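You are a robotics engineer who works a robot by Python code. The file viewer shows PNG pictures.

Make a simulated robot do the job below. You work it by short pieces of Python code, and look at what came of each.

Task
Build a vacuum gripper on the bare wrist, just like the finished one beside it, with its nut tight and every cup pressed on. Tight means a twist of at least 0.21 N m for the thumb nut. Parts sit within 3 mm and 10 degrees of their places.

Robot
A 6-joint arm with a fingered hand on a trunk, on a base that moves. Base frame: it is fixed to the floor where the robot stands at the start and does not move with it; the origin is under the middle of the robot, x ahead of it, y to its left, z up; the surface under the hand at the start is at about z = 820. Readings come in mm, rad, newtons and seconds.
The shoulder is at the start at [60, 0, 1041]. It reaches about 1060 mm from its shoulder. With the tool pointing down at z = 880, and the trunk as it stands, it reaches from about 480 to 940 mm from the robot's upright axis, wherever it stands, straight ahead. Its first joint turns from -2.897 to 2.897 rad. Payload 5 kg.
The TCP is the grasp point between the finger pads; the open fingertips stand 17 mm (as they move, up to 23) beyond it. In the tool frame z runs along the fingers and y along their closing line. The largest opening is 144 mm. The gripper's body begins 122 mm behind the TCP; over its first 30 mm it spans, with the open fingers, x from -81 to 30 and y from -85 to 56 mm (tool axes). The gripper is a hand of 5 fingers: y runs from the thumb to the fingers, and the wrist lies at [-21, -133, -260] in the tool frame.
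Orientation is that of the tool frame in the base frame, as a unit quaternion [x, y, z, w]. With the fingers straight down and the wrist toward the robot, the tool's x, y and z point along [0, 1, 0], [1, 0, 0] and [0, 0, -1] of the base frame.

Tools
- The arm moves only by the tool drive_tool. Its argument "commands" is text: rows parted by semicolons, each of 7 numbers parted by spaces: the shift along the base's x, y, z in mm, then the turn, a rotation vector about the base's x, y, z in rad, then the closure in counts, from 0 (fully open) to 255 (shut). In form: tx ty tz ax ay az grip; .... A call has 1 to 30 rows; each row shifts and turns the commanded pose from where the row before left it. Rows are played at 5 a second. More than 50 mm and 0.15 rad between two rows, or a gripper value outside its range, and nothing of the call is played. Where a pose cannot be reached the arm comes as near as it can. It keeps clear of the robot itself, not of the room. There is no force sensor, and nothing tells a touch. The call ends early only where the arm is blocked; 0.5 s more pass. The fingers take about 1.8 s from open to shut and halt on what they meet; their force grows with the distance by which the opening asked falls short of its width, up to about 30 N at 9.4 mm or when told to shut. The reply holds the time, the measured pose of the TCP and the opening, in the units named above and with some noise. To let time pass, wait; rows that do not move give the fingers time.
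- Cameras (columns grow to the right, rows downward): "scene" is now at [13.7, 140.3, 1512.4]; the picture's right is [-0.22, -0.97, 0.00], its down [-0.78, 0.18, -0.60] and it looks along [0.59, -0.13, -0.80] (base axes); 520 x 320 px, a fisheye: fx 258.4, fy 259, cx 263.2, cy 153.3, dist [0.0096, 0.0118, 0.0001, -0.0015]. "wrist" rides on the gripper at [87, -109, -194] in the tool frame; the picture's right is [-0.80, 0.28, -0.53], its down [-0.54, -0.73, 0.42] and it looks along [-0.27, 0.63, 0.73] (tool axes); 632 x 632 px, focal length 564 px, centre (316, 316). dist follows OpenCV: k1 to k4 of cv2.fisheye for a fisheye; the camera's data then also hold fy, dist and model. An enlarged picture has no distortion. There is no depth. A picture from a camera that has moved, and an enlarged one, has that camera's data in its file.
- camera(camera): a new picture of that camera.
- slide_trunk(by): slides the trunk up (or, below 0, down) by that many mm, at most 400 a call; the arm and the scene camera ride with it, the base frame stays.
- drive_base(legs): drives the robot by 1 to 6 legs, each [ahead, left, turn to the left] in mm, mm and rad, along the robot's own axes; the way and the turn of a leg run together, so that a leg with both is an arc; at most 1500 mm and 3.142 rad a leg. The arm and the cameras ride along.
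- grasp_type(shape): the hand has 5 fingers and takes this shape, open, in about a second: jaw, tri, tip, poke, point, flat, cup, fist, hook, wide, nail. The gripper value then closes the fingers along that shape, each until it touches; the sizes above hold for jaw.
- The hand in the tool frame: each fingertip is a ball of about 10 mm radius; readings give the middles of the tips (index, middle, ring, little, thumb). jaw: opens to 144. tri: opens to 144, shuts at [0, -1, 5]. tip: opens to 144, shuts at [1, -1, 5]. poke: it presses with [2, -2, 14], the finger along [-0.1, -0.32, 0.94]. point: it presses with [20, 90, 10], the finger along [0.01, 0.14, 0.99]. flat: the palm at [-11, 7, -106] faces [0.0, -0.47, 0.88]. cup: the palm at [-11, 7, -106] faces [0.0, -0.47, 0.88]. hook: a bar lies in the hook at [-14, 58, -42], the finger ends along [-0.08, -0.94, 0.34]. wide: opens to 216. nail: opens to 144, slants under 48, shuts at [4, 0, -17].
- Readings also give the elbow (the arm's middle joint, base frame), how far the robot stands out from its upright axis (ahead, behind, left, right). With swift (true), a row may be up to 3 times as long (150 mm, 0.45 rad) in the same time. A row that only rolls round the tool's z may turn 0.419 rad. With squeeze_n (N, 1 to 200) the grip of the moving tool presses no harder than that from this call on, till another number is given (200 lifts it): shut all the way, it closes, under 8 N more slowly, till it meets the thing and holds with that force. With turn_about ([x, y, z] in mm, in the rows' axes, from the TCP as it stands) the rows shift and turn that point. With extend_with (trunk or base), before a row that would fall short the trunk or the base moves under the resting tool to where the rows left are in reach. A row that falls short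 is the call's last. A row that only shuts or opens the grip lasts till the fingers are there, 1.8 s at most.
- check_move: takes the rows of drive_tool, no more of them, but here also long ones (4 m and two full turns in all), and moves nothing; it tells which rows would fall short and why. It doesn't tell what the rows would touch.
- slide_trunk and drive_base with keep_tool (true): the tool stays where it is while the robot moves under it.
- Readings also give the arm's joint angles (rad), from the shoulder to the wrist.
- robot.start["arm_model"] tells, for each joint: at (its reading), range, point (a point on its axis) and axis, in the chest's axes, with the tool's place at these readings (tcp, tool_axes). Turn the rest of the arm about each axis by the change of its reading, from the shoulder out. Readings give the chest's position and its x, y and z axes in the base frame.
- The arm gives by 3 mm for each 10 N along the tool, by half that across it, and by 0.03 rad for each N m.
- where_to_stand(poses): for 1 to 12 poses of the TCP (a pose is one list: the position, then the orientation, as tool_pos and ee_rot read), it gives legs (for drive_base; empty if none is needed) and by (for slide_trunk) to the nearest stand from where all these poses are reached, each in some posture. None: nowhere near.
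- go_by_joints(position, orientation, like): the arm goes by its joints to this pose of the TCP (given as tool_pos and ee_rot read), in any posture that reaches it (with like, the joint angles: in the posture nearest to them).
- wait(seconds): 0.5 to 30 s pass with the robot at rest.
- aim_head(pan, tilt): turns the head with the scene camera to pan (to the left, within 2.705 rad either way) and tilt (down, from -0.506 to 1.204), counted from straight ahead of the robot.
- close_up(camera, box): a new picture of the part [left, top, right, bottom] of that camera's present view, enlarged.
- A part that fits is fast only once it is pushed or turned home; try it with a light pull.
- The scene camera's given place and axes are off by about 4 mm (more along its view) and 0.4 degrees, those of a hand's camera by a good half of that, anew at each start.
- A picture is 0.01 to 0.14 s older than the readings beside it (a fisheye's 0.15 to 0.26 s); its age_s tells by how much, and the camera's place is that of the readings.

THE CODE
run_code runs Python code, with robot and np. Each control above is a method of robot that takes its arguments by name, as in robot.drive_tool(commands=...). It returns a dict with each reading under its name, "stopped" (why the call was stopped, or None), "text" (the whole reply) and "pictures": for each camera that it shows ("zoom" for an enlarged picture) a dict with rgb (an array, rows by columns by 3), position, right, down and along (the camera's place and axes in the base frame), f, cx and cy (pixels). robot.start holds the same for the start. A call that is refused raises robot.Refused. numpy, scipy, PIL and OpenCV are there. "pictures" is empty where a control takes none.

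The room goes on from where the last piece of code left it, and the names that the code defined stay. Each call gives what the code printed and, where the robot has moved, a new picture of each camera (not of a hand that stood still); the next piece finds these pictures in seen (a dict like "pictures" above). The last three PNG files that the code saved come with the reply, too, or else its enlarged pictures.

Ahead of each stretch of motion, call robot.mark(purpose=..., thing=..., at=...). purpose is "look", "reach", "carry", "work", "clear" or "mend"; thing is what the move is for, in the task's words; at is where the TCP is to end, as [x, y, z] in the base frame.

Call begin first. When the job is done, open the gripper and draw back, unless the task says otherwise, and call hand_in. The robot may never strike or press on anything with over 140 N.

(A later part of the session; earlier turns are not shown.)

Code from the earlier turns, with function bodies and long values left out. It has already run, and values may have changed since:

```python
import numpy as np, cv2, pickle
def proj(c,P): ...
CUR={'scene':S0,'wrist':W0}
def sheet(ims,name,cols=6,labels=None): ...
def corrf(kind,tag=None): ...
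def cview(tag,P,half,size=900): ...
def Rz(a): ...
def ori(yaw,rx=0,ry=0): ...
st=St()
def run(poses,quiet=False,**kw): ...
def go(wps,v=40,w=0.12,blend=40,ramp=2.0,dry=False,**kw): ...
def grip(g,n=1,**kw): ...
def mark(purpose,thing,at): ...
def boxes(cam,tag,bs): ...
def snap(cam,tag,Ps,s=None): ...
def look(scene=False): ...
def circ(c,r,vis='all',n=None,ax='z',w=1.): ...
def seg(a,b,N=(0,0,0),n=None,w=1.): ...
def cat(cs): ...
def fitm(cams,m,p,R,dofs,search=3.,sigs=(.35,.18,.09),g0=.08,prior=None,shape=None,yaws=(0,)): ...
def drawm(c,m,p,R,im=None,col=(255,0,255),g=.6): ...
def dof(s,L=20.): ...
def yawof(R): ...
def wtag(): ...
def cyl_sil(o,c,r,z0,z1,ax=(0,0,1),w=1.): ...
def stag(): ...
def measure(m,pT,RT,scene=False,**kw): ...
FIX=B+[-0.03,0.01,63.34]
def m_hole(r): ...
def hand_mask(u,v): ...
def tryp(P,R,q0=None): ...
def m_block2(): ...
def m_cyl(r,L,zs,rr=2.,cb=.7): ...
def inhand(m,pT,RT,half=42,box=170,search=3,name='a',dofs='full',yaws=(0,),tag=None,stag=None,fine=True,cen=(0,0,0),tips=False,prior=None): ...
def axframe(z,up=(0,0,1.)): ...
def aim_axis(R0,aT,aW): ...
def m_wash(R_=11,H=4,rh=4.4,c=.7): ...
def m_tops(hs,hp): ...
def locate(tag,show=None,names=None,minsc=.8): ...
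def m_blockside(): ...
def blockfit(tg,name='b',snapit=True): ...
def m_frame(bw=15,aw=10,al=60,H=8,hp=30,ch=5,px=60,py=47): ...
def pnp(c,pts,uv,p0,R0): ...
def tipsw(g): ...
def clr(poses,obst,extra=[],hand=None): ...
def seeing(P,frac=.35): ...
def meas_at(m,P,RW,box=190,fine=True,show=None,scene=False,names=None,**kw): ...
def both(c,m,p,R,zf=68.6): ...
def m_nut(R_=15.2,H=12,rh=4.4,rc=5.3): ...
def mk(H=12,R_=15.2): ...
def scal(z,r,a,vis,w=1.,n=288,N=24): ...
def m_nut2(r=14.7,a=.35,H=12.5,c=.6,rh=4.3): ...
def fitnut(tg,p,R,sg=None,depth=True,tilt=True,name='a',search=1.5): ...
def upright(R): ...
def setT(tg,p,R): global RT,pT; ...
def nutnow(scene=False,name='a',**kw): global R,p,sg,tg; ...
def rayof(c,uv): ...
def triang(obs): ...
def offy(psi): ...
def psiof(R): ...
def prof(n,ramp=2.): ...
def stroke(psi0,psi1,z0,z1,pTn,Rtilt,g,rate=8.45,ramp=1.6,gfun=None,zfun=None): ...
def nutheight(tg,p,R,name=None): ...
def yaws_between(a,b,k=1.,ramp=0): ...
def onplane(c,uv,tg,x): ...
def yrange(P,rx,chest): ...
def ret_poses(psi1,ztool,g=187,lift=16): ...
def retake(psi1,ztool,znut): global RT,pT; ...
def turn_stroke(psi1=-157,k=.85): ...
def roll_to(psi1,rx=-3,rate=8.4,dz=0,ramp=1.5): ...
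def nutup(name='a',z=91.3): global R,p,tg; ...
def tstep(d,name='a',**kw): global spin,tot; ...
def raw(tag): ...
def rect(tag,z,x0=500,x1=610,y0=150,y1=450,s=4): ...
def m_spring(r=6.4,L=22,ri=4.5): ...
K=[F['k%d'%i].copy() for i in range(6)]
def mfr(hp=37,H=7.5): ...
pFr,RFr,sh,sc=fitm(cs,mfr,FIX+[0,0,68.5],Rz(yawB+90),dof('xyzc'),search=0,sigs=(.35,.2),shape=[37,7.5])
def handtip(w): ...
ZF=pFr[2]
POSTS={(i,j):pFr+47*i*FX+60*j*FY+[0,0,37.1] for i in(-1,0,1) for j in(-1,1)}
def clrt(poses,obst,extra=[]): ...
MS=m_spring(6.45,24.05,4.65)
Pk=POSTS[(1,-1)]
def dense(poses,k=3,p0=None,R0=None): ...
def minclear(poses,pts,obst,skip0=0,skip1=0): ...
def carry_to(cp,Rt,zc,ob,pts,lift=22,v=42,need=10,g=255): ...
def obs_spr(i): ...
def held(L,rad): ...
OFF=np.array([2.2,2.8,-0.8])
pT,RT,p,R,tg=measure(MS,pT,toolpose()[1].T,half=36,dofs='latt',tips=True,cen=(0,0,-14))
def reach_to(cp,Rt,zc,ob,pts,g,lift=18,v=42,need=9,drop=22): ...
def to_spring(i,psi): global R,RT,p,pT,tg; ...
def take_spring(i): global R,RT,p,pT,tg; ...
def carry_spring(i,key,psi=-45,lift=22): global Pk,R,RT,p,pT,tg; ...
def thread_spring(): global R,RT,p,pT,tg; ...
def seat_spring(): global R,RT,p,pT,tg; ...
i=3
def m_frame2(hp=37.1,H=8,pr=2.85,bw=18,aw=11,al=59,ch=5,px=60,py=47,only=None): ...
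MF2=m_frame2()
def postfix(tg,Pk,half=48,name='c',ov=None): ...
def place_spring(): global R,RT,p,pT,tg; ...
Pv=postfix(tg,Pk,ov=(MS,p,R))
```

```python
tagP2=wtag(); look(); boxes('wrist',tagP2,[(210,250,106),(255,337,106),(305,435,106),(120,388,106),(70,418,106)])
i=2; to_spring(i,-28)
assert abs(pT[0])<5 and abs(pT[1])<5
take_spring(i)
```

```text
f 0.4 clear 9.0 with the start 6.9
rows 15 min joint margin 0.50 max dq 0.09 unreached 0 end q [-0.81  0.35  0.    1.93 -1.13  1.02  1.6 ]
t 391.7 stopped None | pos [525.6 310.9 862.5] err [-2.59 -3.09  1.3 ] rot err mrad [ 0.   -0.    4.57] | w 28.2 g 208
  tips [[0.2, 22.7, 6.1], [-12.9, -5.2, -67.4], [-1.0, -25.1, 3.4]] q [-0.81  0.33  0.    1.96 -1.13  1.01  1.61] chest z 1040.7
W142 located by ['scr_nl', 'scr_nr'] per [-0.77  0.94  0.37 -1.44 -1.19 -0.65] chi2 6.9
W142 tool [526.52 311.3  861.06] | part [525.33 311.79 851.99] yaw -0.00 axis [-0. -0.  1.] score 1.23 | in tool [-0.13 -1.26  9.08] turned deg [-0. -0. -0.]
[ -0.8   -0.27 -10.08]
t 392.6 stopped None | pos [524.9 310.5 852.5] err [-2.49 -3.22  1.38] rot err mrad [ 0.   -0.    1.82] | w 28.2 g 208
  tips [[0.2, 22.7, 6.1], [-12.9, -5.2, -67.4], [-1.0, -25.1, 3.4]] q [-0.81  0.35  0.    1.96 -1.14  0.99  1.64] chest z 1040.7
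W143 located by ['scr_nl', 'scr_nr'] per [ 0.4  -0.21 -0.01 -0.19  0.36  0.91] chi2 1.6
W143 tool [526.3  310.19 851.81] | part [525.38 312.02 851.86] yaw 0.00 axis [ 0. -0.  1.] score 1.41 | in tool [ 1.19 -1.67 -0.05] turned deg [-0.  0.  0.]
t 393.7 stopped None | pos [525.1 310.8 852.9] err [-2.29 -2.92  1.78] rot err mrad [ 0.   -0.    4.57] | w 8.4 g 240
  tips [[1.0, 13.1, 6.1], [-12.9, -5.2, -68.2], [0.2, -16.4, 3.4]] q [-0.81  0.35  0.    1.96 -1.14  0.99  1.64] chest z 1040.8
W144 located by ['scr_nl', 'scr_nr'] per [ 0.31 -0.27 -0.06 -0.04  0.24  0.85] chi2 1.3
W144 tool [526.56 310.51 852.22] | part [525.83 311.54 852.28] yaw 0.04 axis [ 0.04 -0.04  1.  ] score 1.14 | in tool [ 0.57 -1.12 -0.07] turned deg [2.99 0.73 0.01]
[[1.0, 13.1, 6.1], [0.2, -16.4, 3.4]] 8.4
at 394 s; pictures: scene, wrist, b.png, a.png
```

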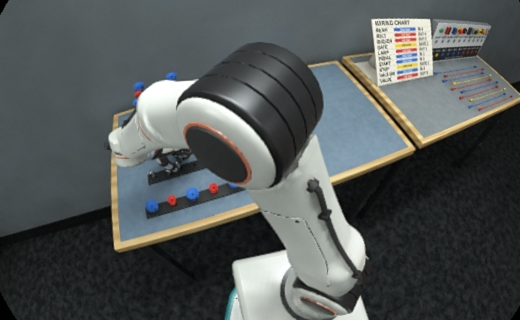

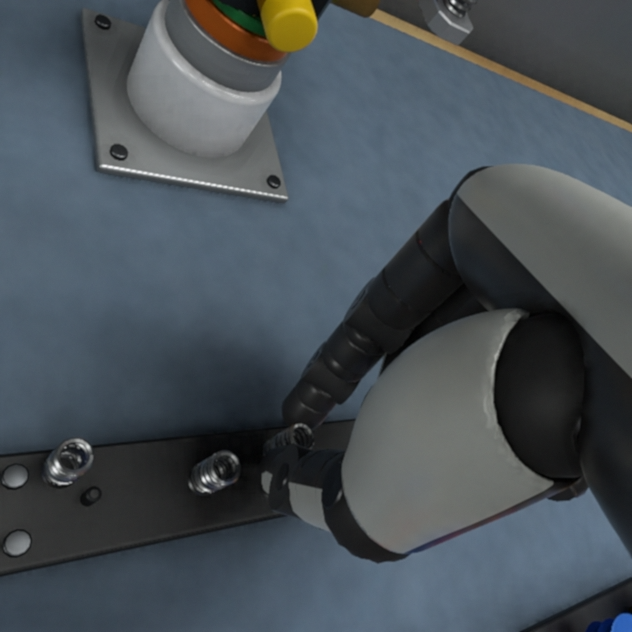

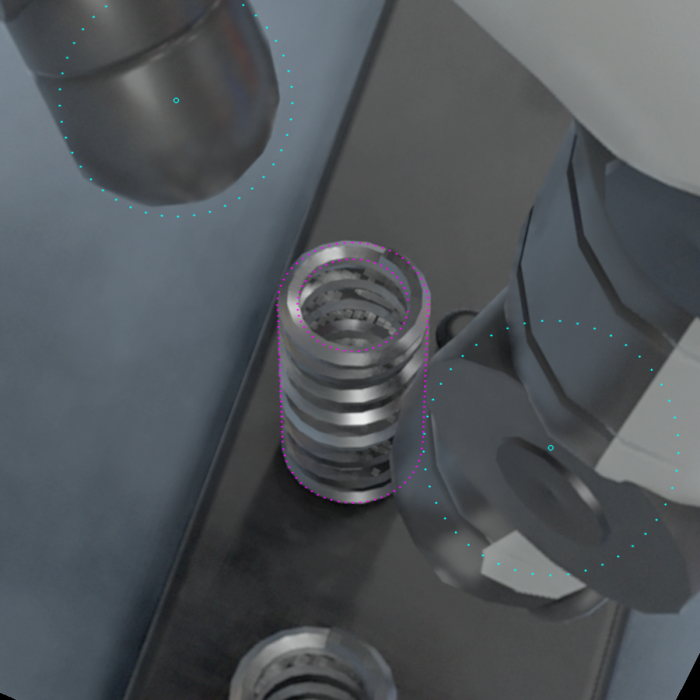

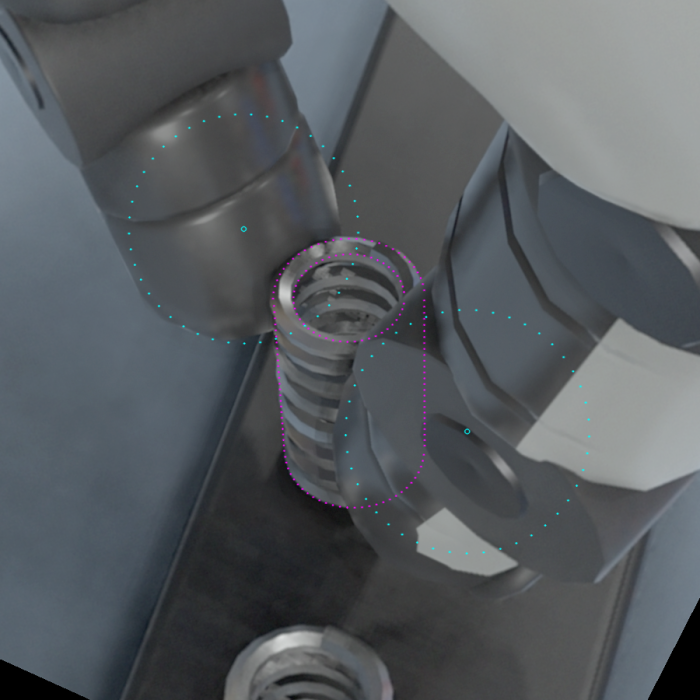

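```python
def postfix(tg,Pk,half=48,name='c',ov=None,search=4):
    C=Pk+[0,0,-25]; snap('wrist',tg,[C],260); c=cview(tg,C,half,900)
    pf,Rf,_,sc=fitm([c],MF2,pFr,RFr,[list(c['right'])+[0,0,0],list(c['down'])+[0,0,0]],search=search,sigs=(.35,.15))
    d=pf-pFr; print('frame seen shifted by',d,'sc %.2f'%sc)
    if name:
        c2=cview(tg,Pk+[0,0,0],40,800); im=drawm(c2,MF2,pf,Rf)
        if ov: im=drawm(c2,*ov,im)
        sheet([im],name)
    return Pk+d
def carry_spring(i,key,psi=-45,lift=22):
    global pT,RT,p,R,tg,Pk,Pv
    Pk=POSTS[key]; Rt=ori(psi); cp=Pk+[0,0,31]-Rt@pT+OFF
    poses=carry_to(cp,Rt,1038,obs_spr(i),handtip(13)+held(24,7),lift=lift,g=240)
    mark('carry','spring',Pk+[0,0,-13]); r=run(poses)
    look(); pT,RT,p,R,tg=measure(MS,pT,RT,half=36,dofs='latt',tips=True,cen=(0,0,-14),name=None)
    snap('wrist',tg,[Pk]); Pv=postfix(tg,Pk,ov=(MS,p,R)); print('bottom - post',p-24*R[:,2]-Pv,'w',st.w)
carry_spring(i,(1,1))
```

```text
f 0.8 clear 18.4 at the ends 4.9
rows 12 min joint margin 0.62 max dq 0.08 unreached 0 end q [-0.35  0.22  0.    1.67 -1.02  1.24  1.07]
t 396.6 stopped None | pos [ 656.1   91.  1028. ] err [-0.27 -5.15  1.22] rot err mrad [-1.85 -0.77  4.96] | w 8.4 g 240
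  tips [[2.3, 13.5, 5.8], [-11.8, -5.0, -69.0], [0.2, -18.2, 3.5]] q [-0.34  0.21  0.    1.68 -1.02  1.23  1.07] chest z 1041.0
W145 located by ['b_fl'] per [-0.29  0.23 -0.15 -0.51 -0.61  0.08] chi2 0.8
W145 tool [ 655.83   91.76 1026.96] | part [ 655.53   93.24 1026.85] yaw -16.79 axis [ 0.05 -0.05  1.  ] score 1.06 | in tool [ 0.84 -1.25  0.11] turned deg [ 1.4  -0.48 -0.04]
frame seen shifted by [-1.09 -0.15  0.02] sc 0.54
bottom - post [1.52 0.14 6.26] w 8.4
at 397 s; pictures: scene, wrist, c.png
```

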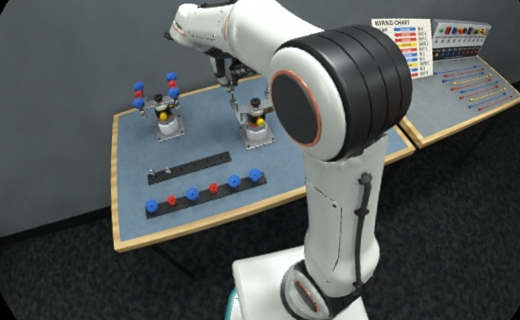

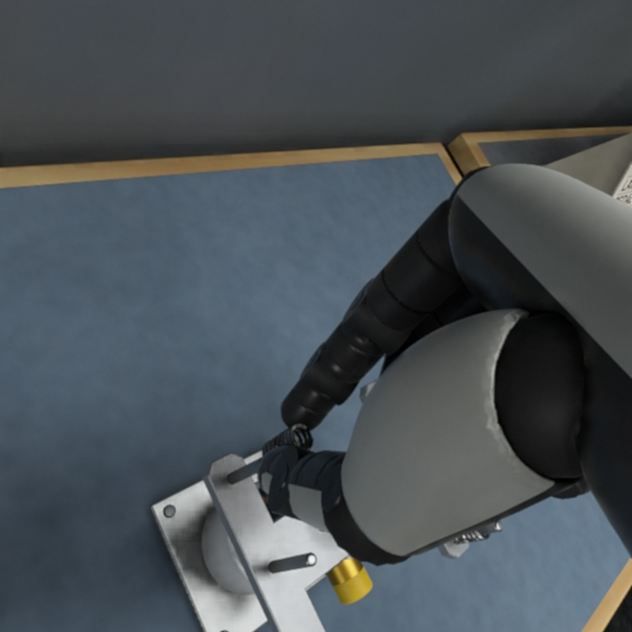

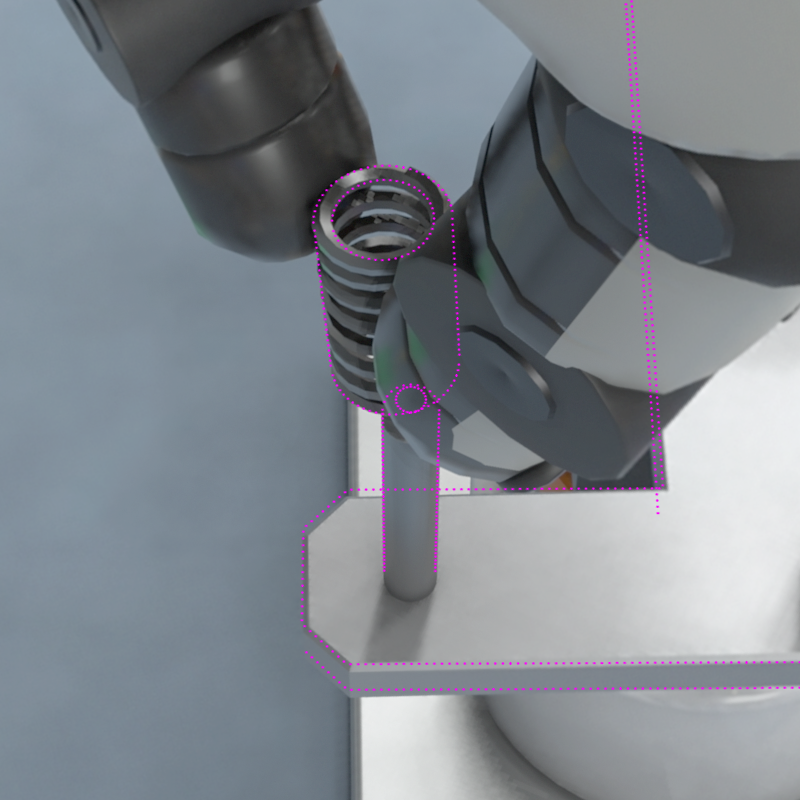

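```python
def place_spring():
    global pT,RT,p,R,tg
    e=Pv-(p-17*R[:,2]); e[2]=0; dz=(p[2]-24)-Pv[2]; k=.85
    r=go([(st.cp+e*k+[0,0,-max(0,dz-4)],None,240),(st.cp+e*k+[0,0,-dz-8],None,240),(st.cp+e*k+[0,0,-dz-35.3],None,240)],v=[3,6,9],ramp=1,blend=[1.5,1.5])
    mark('clear','spring',st.cp+[0,0,35])
    r=grip(208,1)
    if st.w<21: r=grip(208,2)
    look(); pT,RT,p,R,tg=meas_at(MS,np.r_[Pk[:2],ZF+24],np.eye(3),half=36,dofs='latt',tips=True,cen=(0,0,-10),search=5)
place_spring()
```

```text
t 398.5 stopped None | pos [653.8  92.  987.3] err [-0.95 -4.35  2.  ] rot err mrad [-3.69 -1.53  4.96] | w 7.5 g 240
  tips [[1.4, 11.8, 6.0], [-11.8, -5.0, -69.0], [0.2, -18.2, 3.5]] q [-0.34  0.23  0.    1.75 -1.03  1.14  1.17] chest z 1041.0
t 399.3 stopped None | pos [653.6  92.1 986.8] err [-1.15 -4.25  1.5 ] rot err mrad [-3.69 -1.53  4.96] | w 24.5 g 208
  tips [[0.1, 23.6, 5.9], [-11.7, -4.1, -67.2], [-0.3, -23.9, 4.7]] q [-0.34  0.23  0.    1.75 -1.03  1.14  1.17] chest z 1041.0
W146 located by ['b_fl'] per [-0.83  0.61 -0.38 -1.25 -1.55  0.22] chi2 5.8
W146 tool [654.06  92.06 985.55] | part [654.25  94.34 983.72] yaw 0.00 axis [ 0.   -0.02  1.  ] score 1.43 | in tool [ 1.76 -1.48  1.83] turned deg [ 0.92  0.86 -0.  ]
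at 399 s; pictures: scene, wrist, a.png
```

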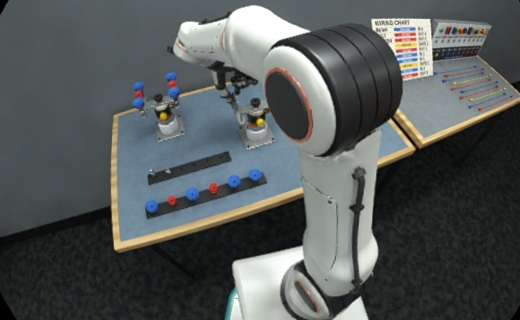

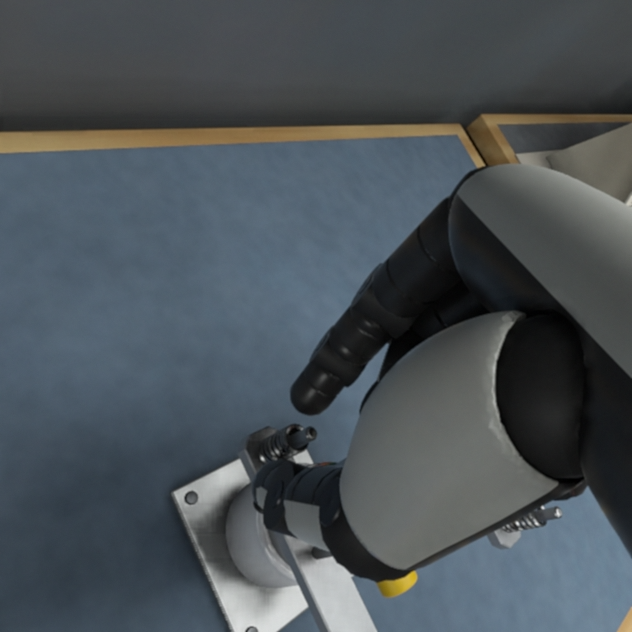

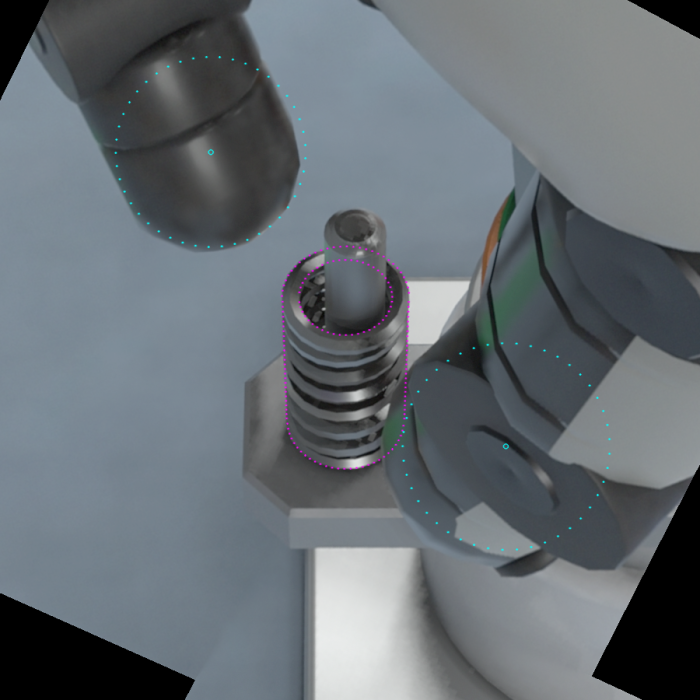

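```python
i=1; to_spring(i,-45)
assert abs(pT[0])<5 and abs(pT[1])<5
take_spring(i)
```

```text
f 0.5 clear 9.1 with the start 5.3
rows 14 min joint margin 0.83 max dq 0.09 unreached 0 end q [-0.89  0.48  0.    1.73 -1.1   1.33  1.69]
t 402.7 stopped None | pos [513.5 342.4 860.8] err [-2.1  -6.49 -0.4 ] rot err mrad [ 1.53 -3.7   0.5 ] | w 24.8 g 208
  tips [[0.1, 23.6, 5.9], [-11.7, -4.1, -67.2], [-0.3, -23.9, 4.7]] q [-0.89  0.46  0.    1.76 -1.1   1.31  1.7 ] chest z 1040.9
W147 located by ['scr_nl', 'scr_nr'] per [-0.31  0.27  0.15 -0.99 -0.65  0.27] chi2 1.8
W147 tool [515.27 343.56 860.14] | part [513.56 346.87 852.02] yaw -0.00 axis [ 0. -0.  1.] score 1.13 | in tool [ 1.14 -3.54  8.12] turned deg [ 0. -0. -0.]
[-1.56  2.46 -9.12]
t 403.7 stopped None | pos [513.5 346.1 852.9] err [-0.54 -5.25  0.82] rot err mrad [ 1.53 -3.7   0.5 ] | w 24.8 g 208
  tips [[0.1, 23.6, 5.9], [-11.7, -4.1, -67.2], [-0.3, -23.9, 4.7]] q [-0.89  0.48  0.    1.76 -1.1   1.31  1.72] chest z 1041.0
W148 located by ['scr_nl', 'scr_nr'] per [-0.84  0.51  0.41 -1.3  -1.56 -0.27] chi2 6.2
W148 tool [512.55 346.56 852.65] | part [513.31 346.86 852.01] yaw -0.00 axis [0. 0. 1.] score 1.31 | in tool [0.75 0.32 0.64] turned deg [-0.  0.  0.]
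t 404.8 stopped None | pos [513.6 346.  853. ] err [-0.44 -5.35  0.92] rot err mrad [ 1.53 -3.7   0.5 ] | w 11.8 g 240
  tips [[1.6, 12.3, 5.2], [-11.9, -6.0, -71.2], [0.0, -18.1, 4.2]] q [-0.89  0.48  0.    1.76 -1.1   1.31  1.72] chest z 1041.0
W149 located by ['scr_nl', 'scr_nr'] per [-0.87  0.5   0.32 -1.22 -1.55 -0.28] chi2 5.8
W149 tool [512.7  346.48 852.67] | part [511.82 347.7  851.32] yaw 0.03 axis [-0.03  0.03  1.  ] score 1.05 | in tool [ 0.24 -1.48  1.35] turned deg [-2.6  -0.1  -0.01]
[[1.6, 12.3, 5.2], [0.0, -18.1, 4.2]] 11.8
at 405 s; pictures: scene, wrist, b.png, a.png
```

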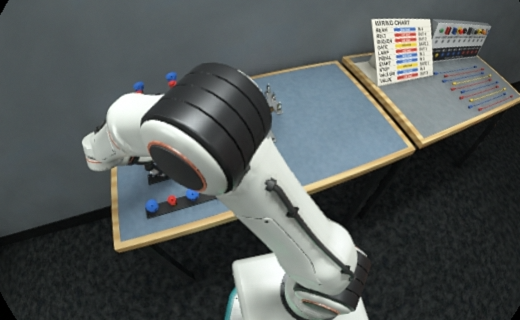

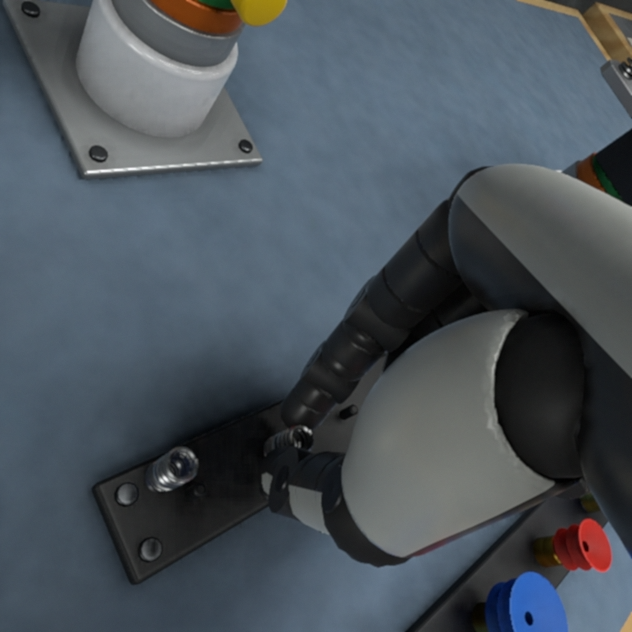

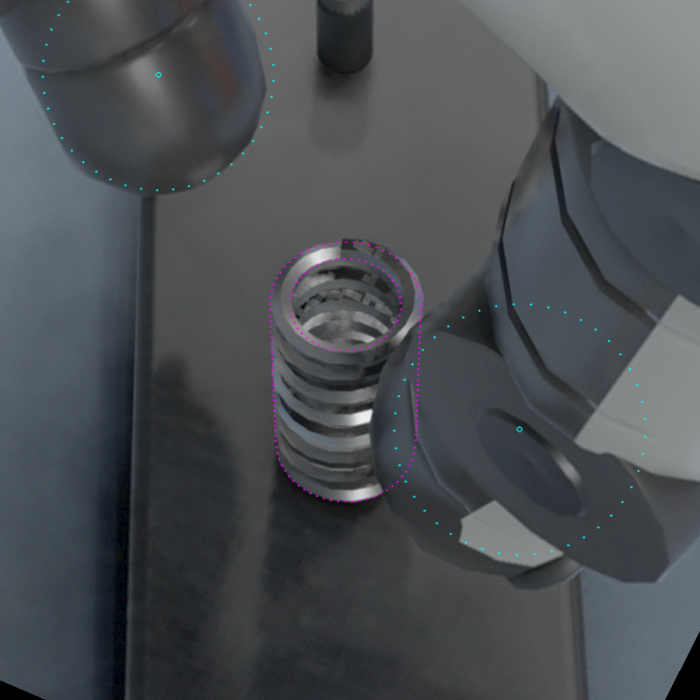

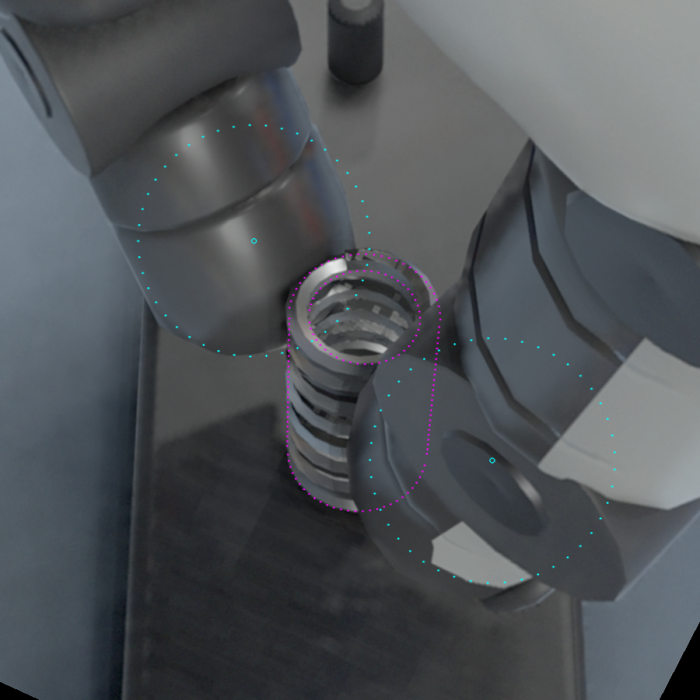

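```python
pT=np.array([.5,-1.8,.6])
def postfix(tg,Pk,half=55,name='c',ov=None,search=4):
    C=Pk+[0,0,-25]; snap('wrist',tg,[C],300); c=cview(tg,C,half,900)
    ax=np.cross([0,0,1.],pFr-Pk)/50
    pf,Rf,_,sc=fitm([c],MF2,pFr,RFr,[list(c['right'])+[0,0,0],list(c['down'])+[0,0,0],list(ax)+[0,0,1/50]],search=search,sigs=(.35,.15))
    Pn=pf+Rf@RFr.T@(Pk-pFr); print('post seen shifted by',Pn-Pk,'frame yaw %.2f'%(yawof(Rf)-90),'sc %.2f'%sc)
    if name:
        c2=cview(tg,Pk+[0,0,0],45,800); im=drawm(c2,MF2,pf,Rf)
        if ov: im=drawm(c2,*ov,im)
        sheet([im],name)
    return Pn
carry_spring(i,(0,1),lift=30)
```

```text
f 0.8 clear 18.5 at the ends 4.9
rows 13 min joint margin 0.75 max dq 0.09 unreached 0 end q [-0.37  0.1   0.    1.82 -1.03  1.23  1.11]
t 407.9 stopped None | pos [ 607.8   84.1 1029.9] err [-2.4  -6.31  2.46] rot err mrad [ 1.53 -3.7   0.5 ] | w 11.1 g 240
  tips [[1.1, 13.1, 5.4], [-12.0, -5.4, -76.8], [-0.1, -16.8, 2.2]] q [-0.35  0.08  0.    1.83 -1.02  1.22  1.1 ] chest z 1040.8
W150 located by ['b_fl', 'b_nl', 'b_fr'] per [-0.25 -0.19  0.06  0.17 -0.74  0.06] chi2 1.0
W150 tool [ 608.63   84.8  1029.29] | part [ 607.9    86.58 1028.6 ] yaw -0.03 axis [-0.01  0.05  1.  ] score 1.09 | in tool [ 0.75 -1.78  0.69] turned deg [ 0.09 -1.63  0.07]
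post seen shifted by [-0.71 -0.18  0.05] frame yaw 7.64 sc 0.77
bottom - post [ 1.73 -3.72  7.95] w 11.1
at 408 s; pictures: scene, wrist, c.png
```

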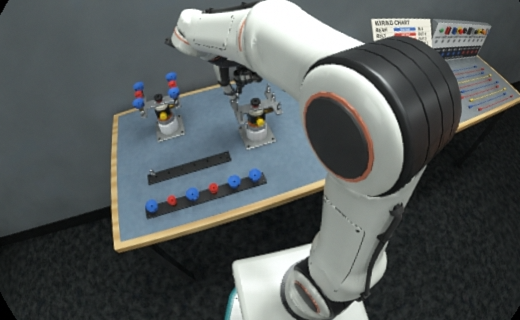

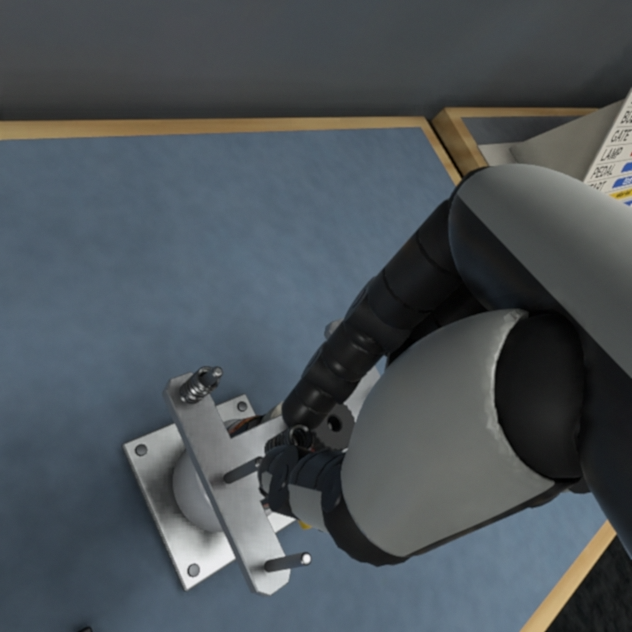

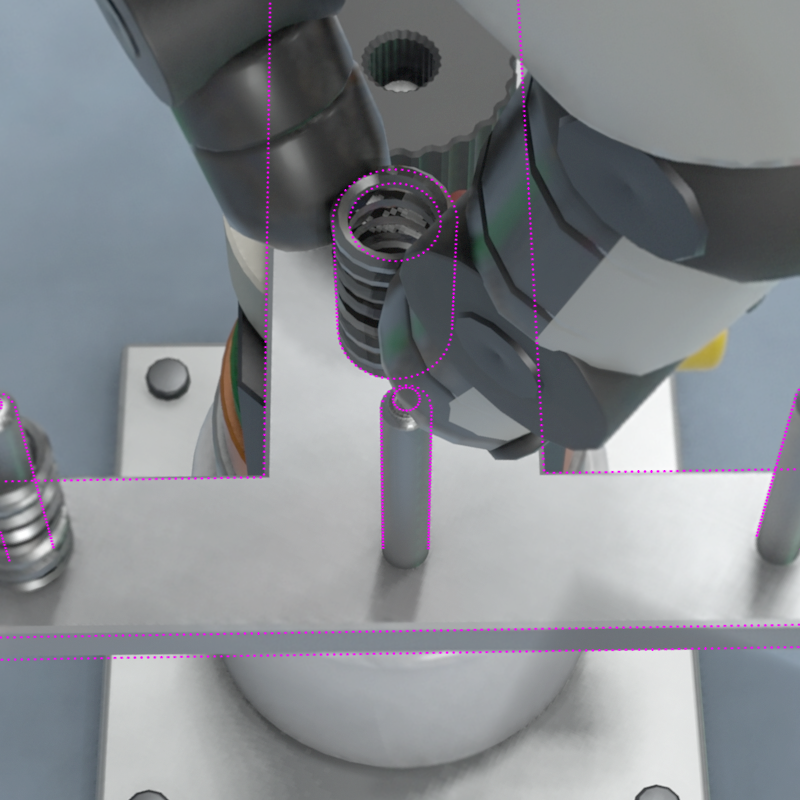

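```python
place_spring()
```

```text
t 410.0 stopped None | pos [607.   86.8 984.3] err [-1.78 -6.46  0.07] rot err mrad [ 0.   -0.    4.96] | w 11.7 g 240
  tips [[2.1, 13.1, 5.0], [-12.9, -5.4, -70.2], [-0.1, -16.8, 2.2]] q [-0.36  0.12  0.    1.9  -1.04  1.13  1.22] chest z 1040.6
t 411.1 stopped None | pos [607.3  89.  985.2] err [-1.48 -4.26  0.97] rot err mrad [ 0.77 -1.85  0.5 ] | w 27.1 g 208
  tips [[0.1, 21.8, 4.3], [-11.8, -4.9, -67.4], [0.2, -24.4, 4.0]] q [-0.36  0.12  0.    1.9  -1.04  1.13  1.22] chest z 1040.8
W151 located by ['b_fl', 'b_nl', 'b_fr'] per [-0.32 -0.18 -0.78  0.36 -0.89 -0.32] chi2 3.2
W151 tool [607.14  88.77 984.42] | part [606.71  89.44 983.38] yaw -0.00 axis [-0.   -0.02  1.  ] score 1.36 | in tool [ 0.17 -0.78  1.04] turned deg [ 0.87  0.89 -0.  ]
at 411 s; pictures: scene, wrist, a.png
```

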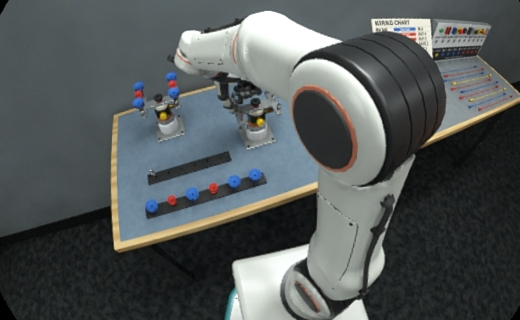

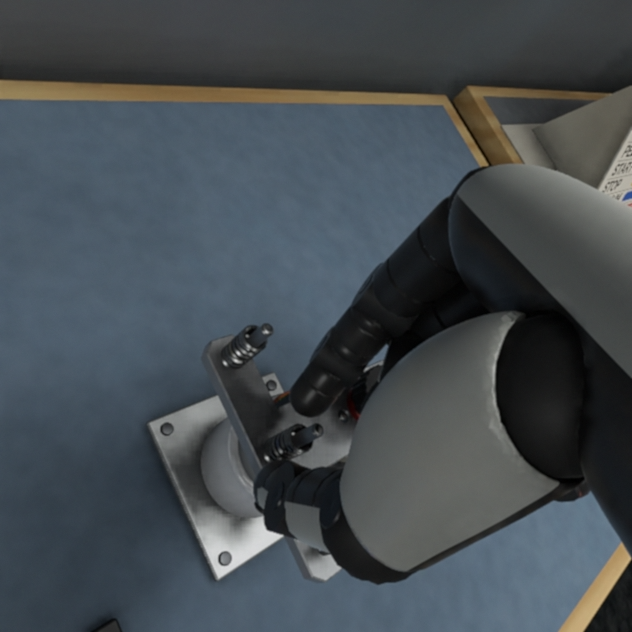

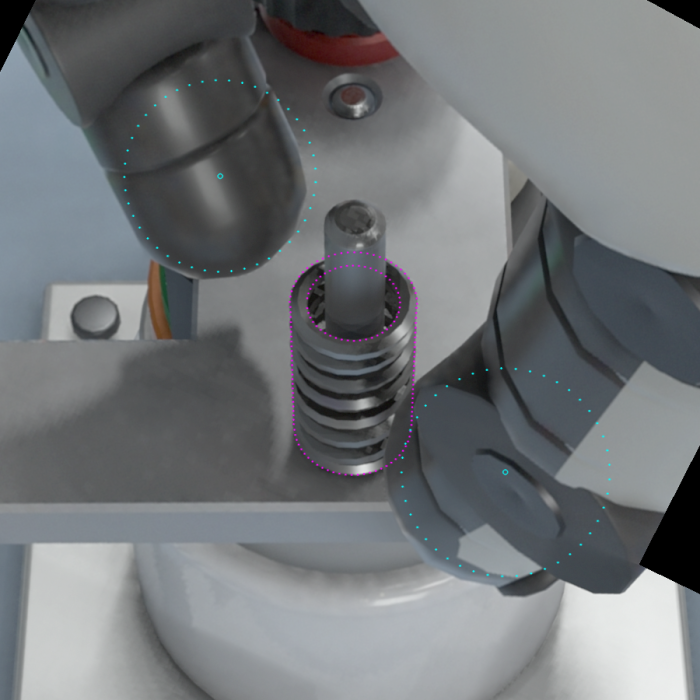

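```python
OFF=np.array([2.0,3.6,-0.7])
i=0; to_spring(i,-45)
assert abs(pT[0])<5 and abs(pT[1])<5
take_spring(i)
tagK=tg; print([(j,proj(corrf('W')(CUR['wrist']),K[j])[0]) for j in range(6)])
for j in range(6):
    u,v=proj(corrf('W')(CUR['wrist']),K[j])[0]
    if 20<u<612 and 20<v<612: snap('wrist',tg,[K[j]-[0,0,10]],130)
```

```text
f 0.3 clear 14.1 with the start 6.7
rows 14 min joint margin 0.69 max dq 0.09 unreached 0 end q [-0.94  0.6   0.    1.55 -1.1   1.43  1.64]
t 414.5 stopped None | pos [519.8 400.4 861. ] err [-0.04 -3.89 -0.3 ] rot err mrad [ 0.77 -1.85  0.5 ] | w 26.3 g 208
  tips [[0.4, 22.3, 5.9], [-12.6, -5.4, -66.8], [0.2, -24.4, 4.0]] q [-0.94  0.58  0.    1.57 -1.1   1.42  1.65] chest z 1040.7
W152 located by ['scr_nl', 'scr_nr'] per [-1.36  0.   -0.24 -0.15 -2.19 -0.27] chi2 8.4
W152 tool [520.06 400.57 861.29] | part [517.32 401.28 852.1 ] yaw 0.00 axis [-0. -0.  1.] score 1.13 | in tool [-1.44 -2.43  9.19] turned deg [-0. -0.  0.]
[ -2.59  -0.14 -10.19]
t 415.7 stopped None | pos [515.1 399.1 851.1] err [-2.15 -5.05 -0.01] rot err mrad [ 0.77 -1.85  0.5 ] | w 26.3 g 208
  tips [[0.4, 22.3, 5.9], [-12.6, -5.4, -66.8], [0.2, -24.4, 4.0]] q [-0.95  0.59  0.    1.59 -1.1   1.4   1.68] chest z 1040.8
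W153 located by ['scr_nl', 'scr_nr'] per [-0.44 -0.32 -0.32  0.49 -0.55  0.09] chi2 1.6
W153 tool [515.61 400.33 850.6 ] | part [517.37 401.45 851.99] yaw 0.00 axis [-0. -0.  1.] score 1.54 | in tool [ 2.04  0.46 -1.38] turned deg [-0. -0.  0.]
t 416.8 stopped None | pos [515.2 399.1 851.2] err [-2.05 -5.05  0.09] rot err mrad [ 0.77 -1.85  0.5 ] | w 13.5 g 240
  tips [[0.3, 14.3, 5.4], [-11.6, -5.2, -71.6], [0.1, -17.0, 4.2]] q [-0.95  0.59  0.    1.59 -1.1   1.4   1.68] chest z 1040.8
W154 located by ['scr_nl', 'scr_nr'] per [-0.5  -0.26 -0.36  0.44 -0.58  0.04] chi2 1.7
W154 tool [515.65 400.45 850.64] | part [516.67 401.73 851.73] yaw 0.00 axis [ 0.01 -0.01  1.  ] score 1.31 | in tool [ 1.63 -0.18 -1.09] turned deg [0.8  0.29 0.  ]
[[0.3, 14.3, 5.4], [0.1, -17.0, 4.2]] 13.5
[(0, array([447.67, 768.11])), (1, array([530.7 , 654.17])), (2, array([589.2 , 573.96])), (3, array([632.6 , 514.41])), (4, array([666.12, 468.42])), (5, array([690.5 , 432.81]))]
at 417 s; pictures: scene, wrist, b.png, a.png
```

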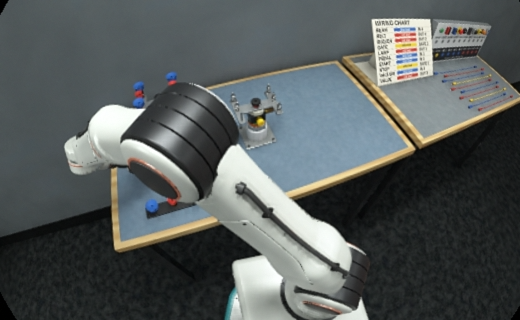

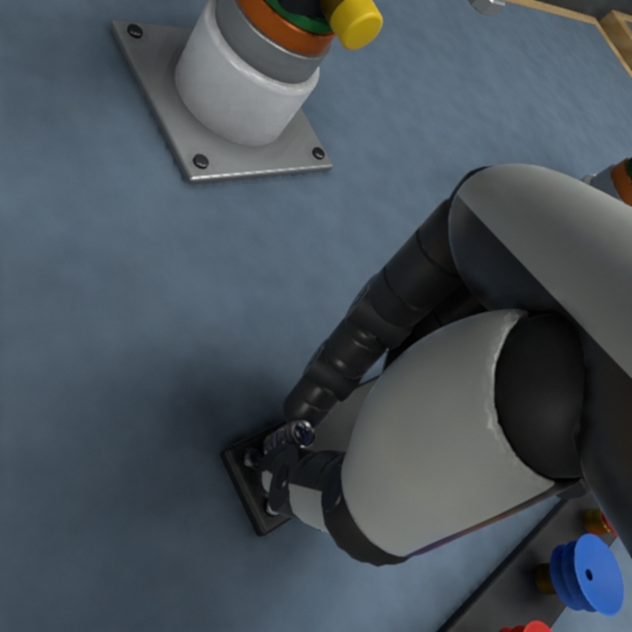

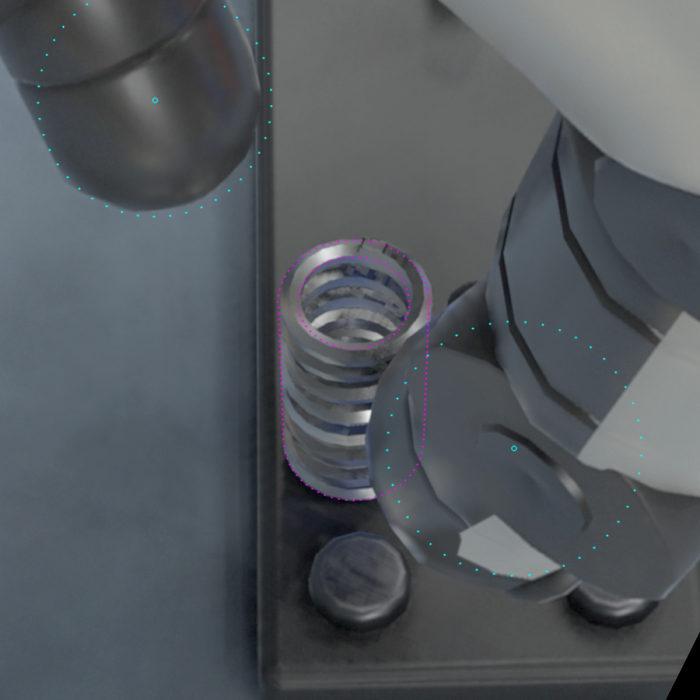

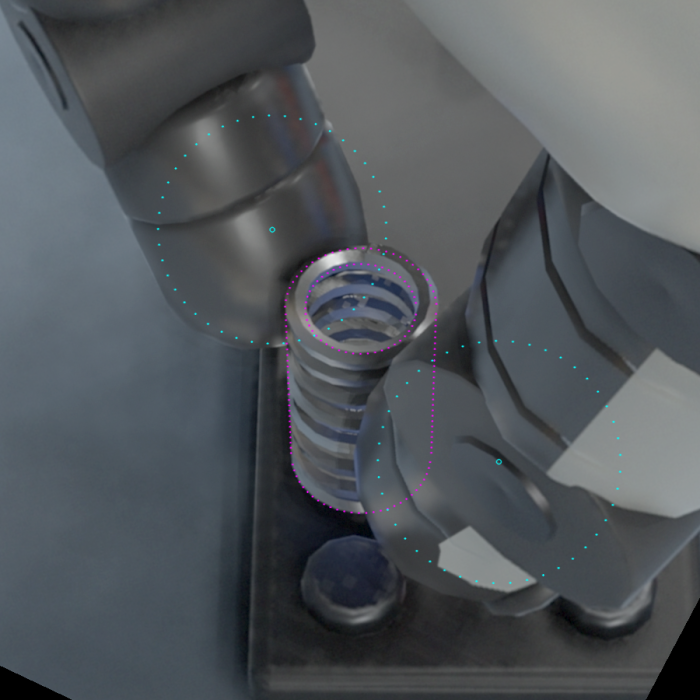

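```python
look(True); sg=stag(); tagS5=sg; snap('scene',sg,[FIX+[0,0,80]],70); snap('scene',sg,[POSTS[(0,1)]+[0,0,-15]]); snap('scene',sg,[POSTS[(0,-1)]+[0,0,-15]]); locate(sg)
cs=cview(sg,FIX+[0,0,75],95,1100)
pf,Rf,_,sc=fitm([cs],MF2,pFr,RFr,dof('xyc'),search=1,sigs=(.4,.25)); print(pf-FIX,yawof(Rf)-90,sc)
sheet([drawm(cs,MF2,pf,Rf)],'a')
carry_spring(i,(-1,1))
```

```text
S20 located by ['b_fl', 'b_nl', 'b_nr'] per [-0.02  0.01  0.   -0.03 -0.1   0.01] chi2 0.2
[ 0.    0.21 69.05] 7.256867395503505 1.0306581380776885
f 0.8 clear 17.5 at the ends 4.9
rows 14 min joint margin 0.60 max dq 0.09 unreached 0 end q [-0.4  -0.03  0.    1.97 -1.04  1.23  1.15]
t 419.9 stopped None | pos [ 559.6   82.6 1025.4] err [-1.76 -3.65 -0.46] rot err mrad [ 0.  -0.   0.5] | w 13.2 g 240
  tips [[0.3, 14.3, 5.4], [-12.6, -5.6, -75.6], [0.1, -17.0, 4.2]] q [-0.39 -0.04  0.    1.98 -1.03  1.23  1.15] chest z 1041.6
W155 located by ['b_fl', 'b_nl'] per [-0.3   0.89  0.12 -1.73 -0.45 -0.37] chi2 4.8
W155 tool [ 559.68   82.81 1026.  ] | part [ 560.61   84.09 1027.09] yaw 0.12 axis [-0.   -0.01  1.  ] score 1.22 | in tool [ 1.57 -0.23 -1.08] turned deg [-0.54  0.09  0.  ]
post seen shifted by [-0.72 -0.83  0.4 ] frame yaw 7.29 sc 0.60
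bottom - post [0.96 1.19 6.04] w 13.2
at 420 s; pictures: scene, wrist, a.png, c.png
```

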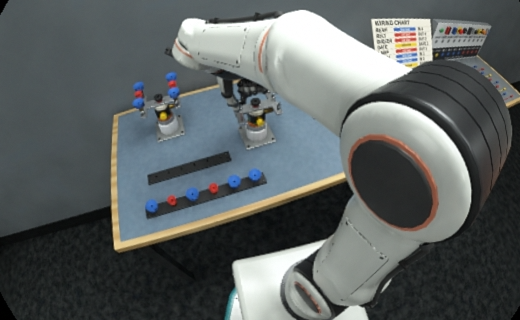

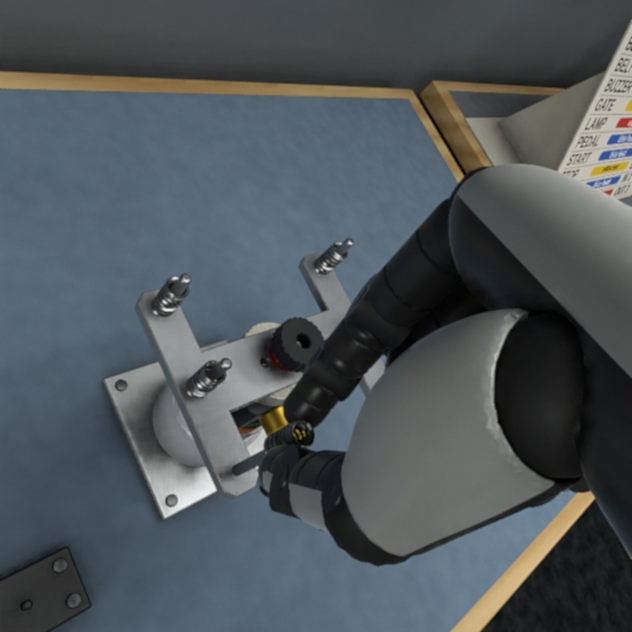

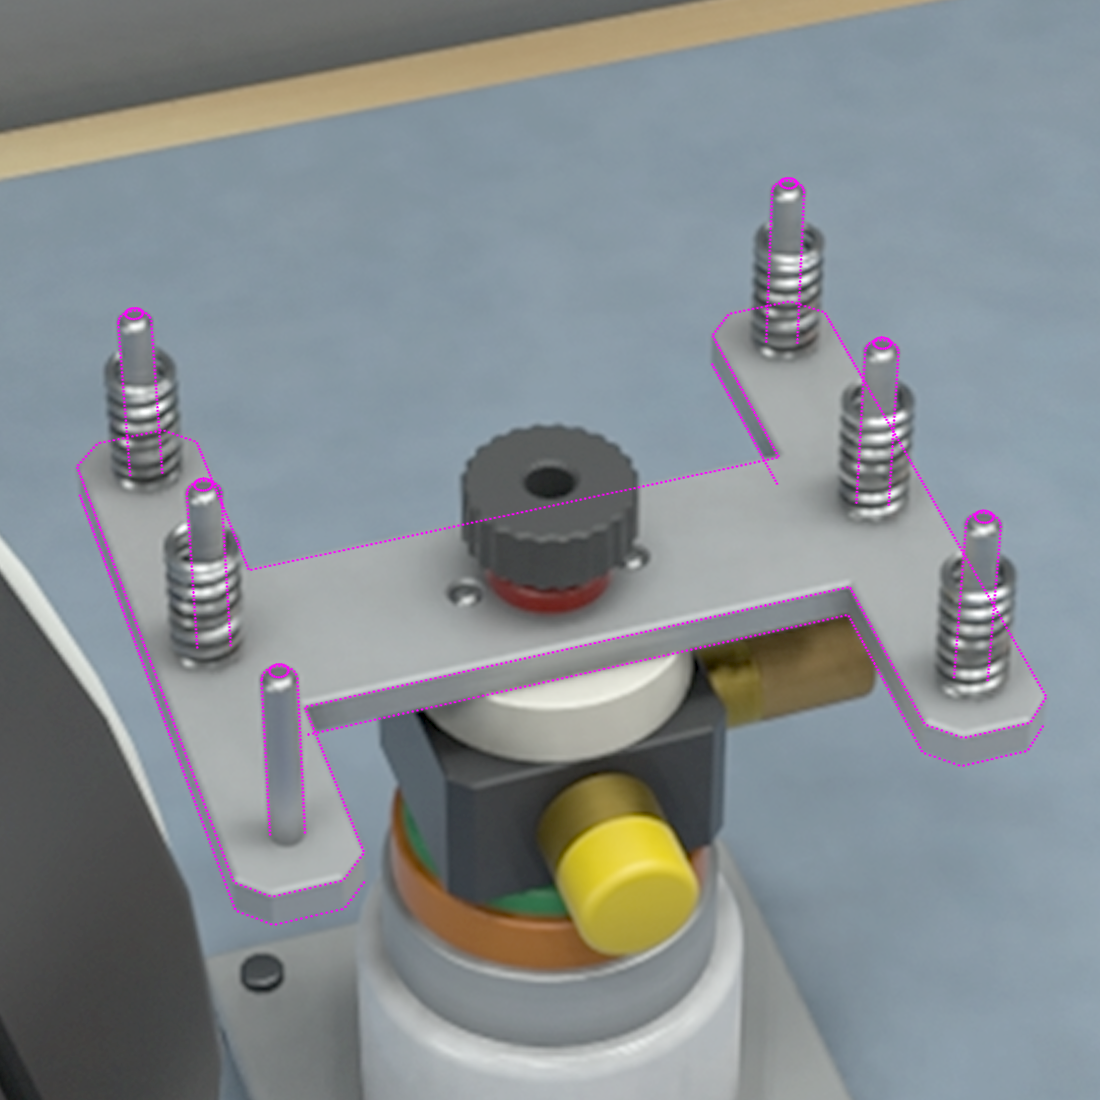

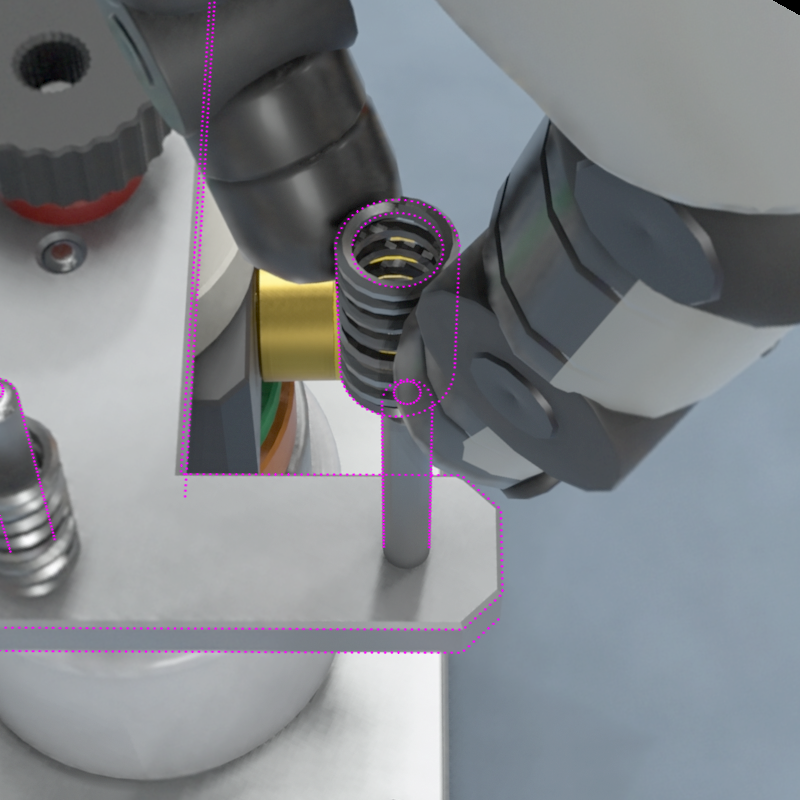

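```python
place_spring()
pFr=FIX+[0,.15,69.05]; RFr=Rz(97.28); FX,FY=RFr@np.array([0,-1.,0]),RFr@np.array([1.,0,0])
POSTS={(i,j):pFr+47*i*FX+60*j*FY+[0,0,37.1] for i in(-1,0,1) for j in(-1,1)}
look(); tg=wtag(); snap('wrist',tg,[FIX+[0,0,91]]); locate(tg); p_,R_=fitnut(tg,FIX+[0,0,90.6],np.eye(3),tilt=False,name=None)
```

```text
t 421.8 stopped None | pos [560.5  82.5 985.9] err [-0.05 -2.79  1.38] rot err mrad [ 0.77 -1.85  0.5 ] | w 9.2 g 240
  tips [[0.6, 12.1, 6.0], [-12.6, -5.6, -75.6], [0.8, -15.9, 3.9]] q [-0.39 -0.01  0.    2.04 -1.05  1.14  1.25] chest z 1041.6
t 423.3 stopped None | pos [560.6  82.5 986.1] err [ 0.05 -2.79  1.58] rot err mrad [ 0.77 -1.85  0.5 ] | w 26.8 g 208
  tips [[0.3, 23.0, 6.0], [-13.0, -4.9, -68.0], [-0.2, -24.1, 4.3]] q [-0.39 -0.01  0.    2.04 -1.05  1.14  1.25] chest z 1041.6
W156 located by ['b_fl', 'b_nl'] per [-0.63  0.08  0.24 -0.07 -1.05 -0.12] chi2 2.3
W156 tool [560.24  83.26 986.67] | part [560.06  83.88 983.55] yaw -0.00 axis [-0.   -0.02  1.  ] score 1.41 | in tool [ 0.31 -0.58  3.12] turned deg [0.65 0.98 0.  ]
W157 located by ['b_fl', 'b_nl'] per [-0.63  0.08  0.24 -0.07 -1.05 -0.11] chi2 2.3
W157 nut-FIX [-0.07  0.04 91.22] axis [0.0, 0.0, 1.0] spin mod 15: 13.5 sc 0.94 in tool [-0.54 76.08  5.03] spin in tool 13.2
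at 423 s; pictures: scene, wrist, a.png
```

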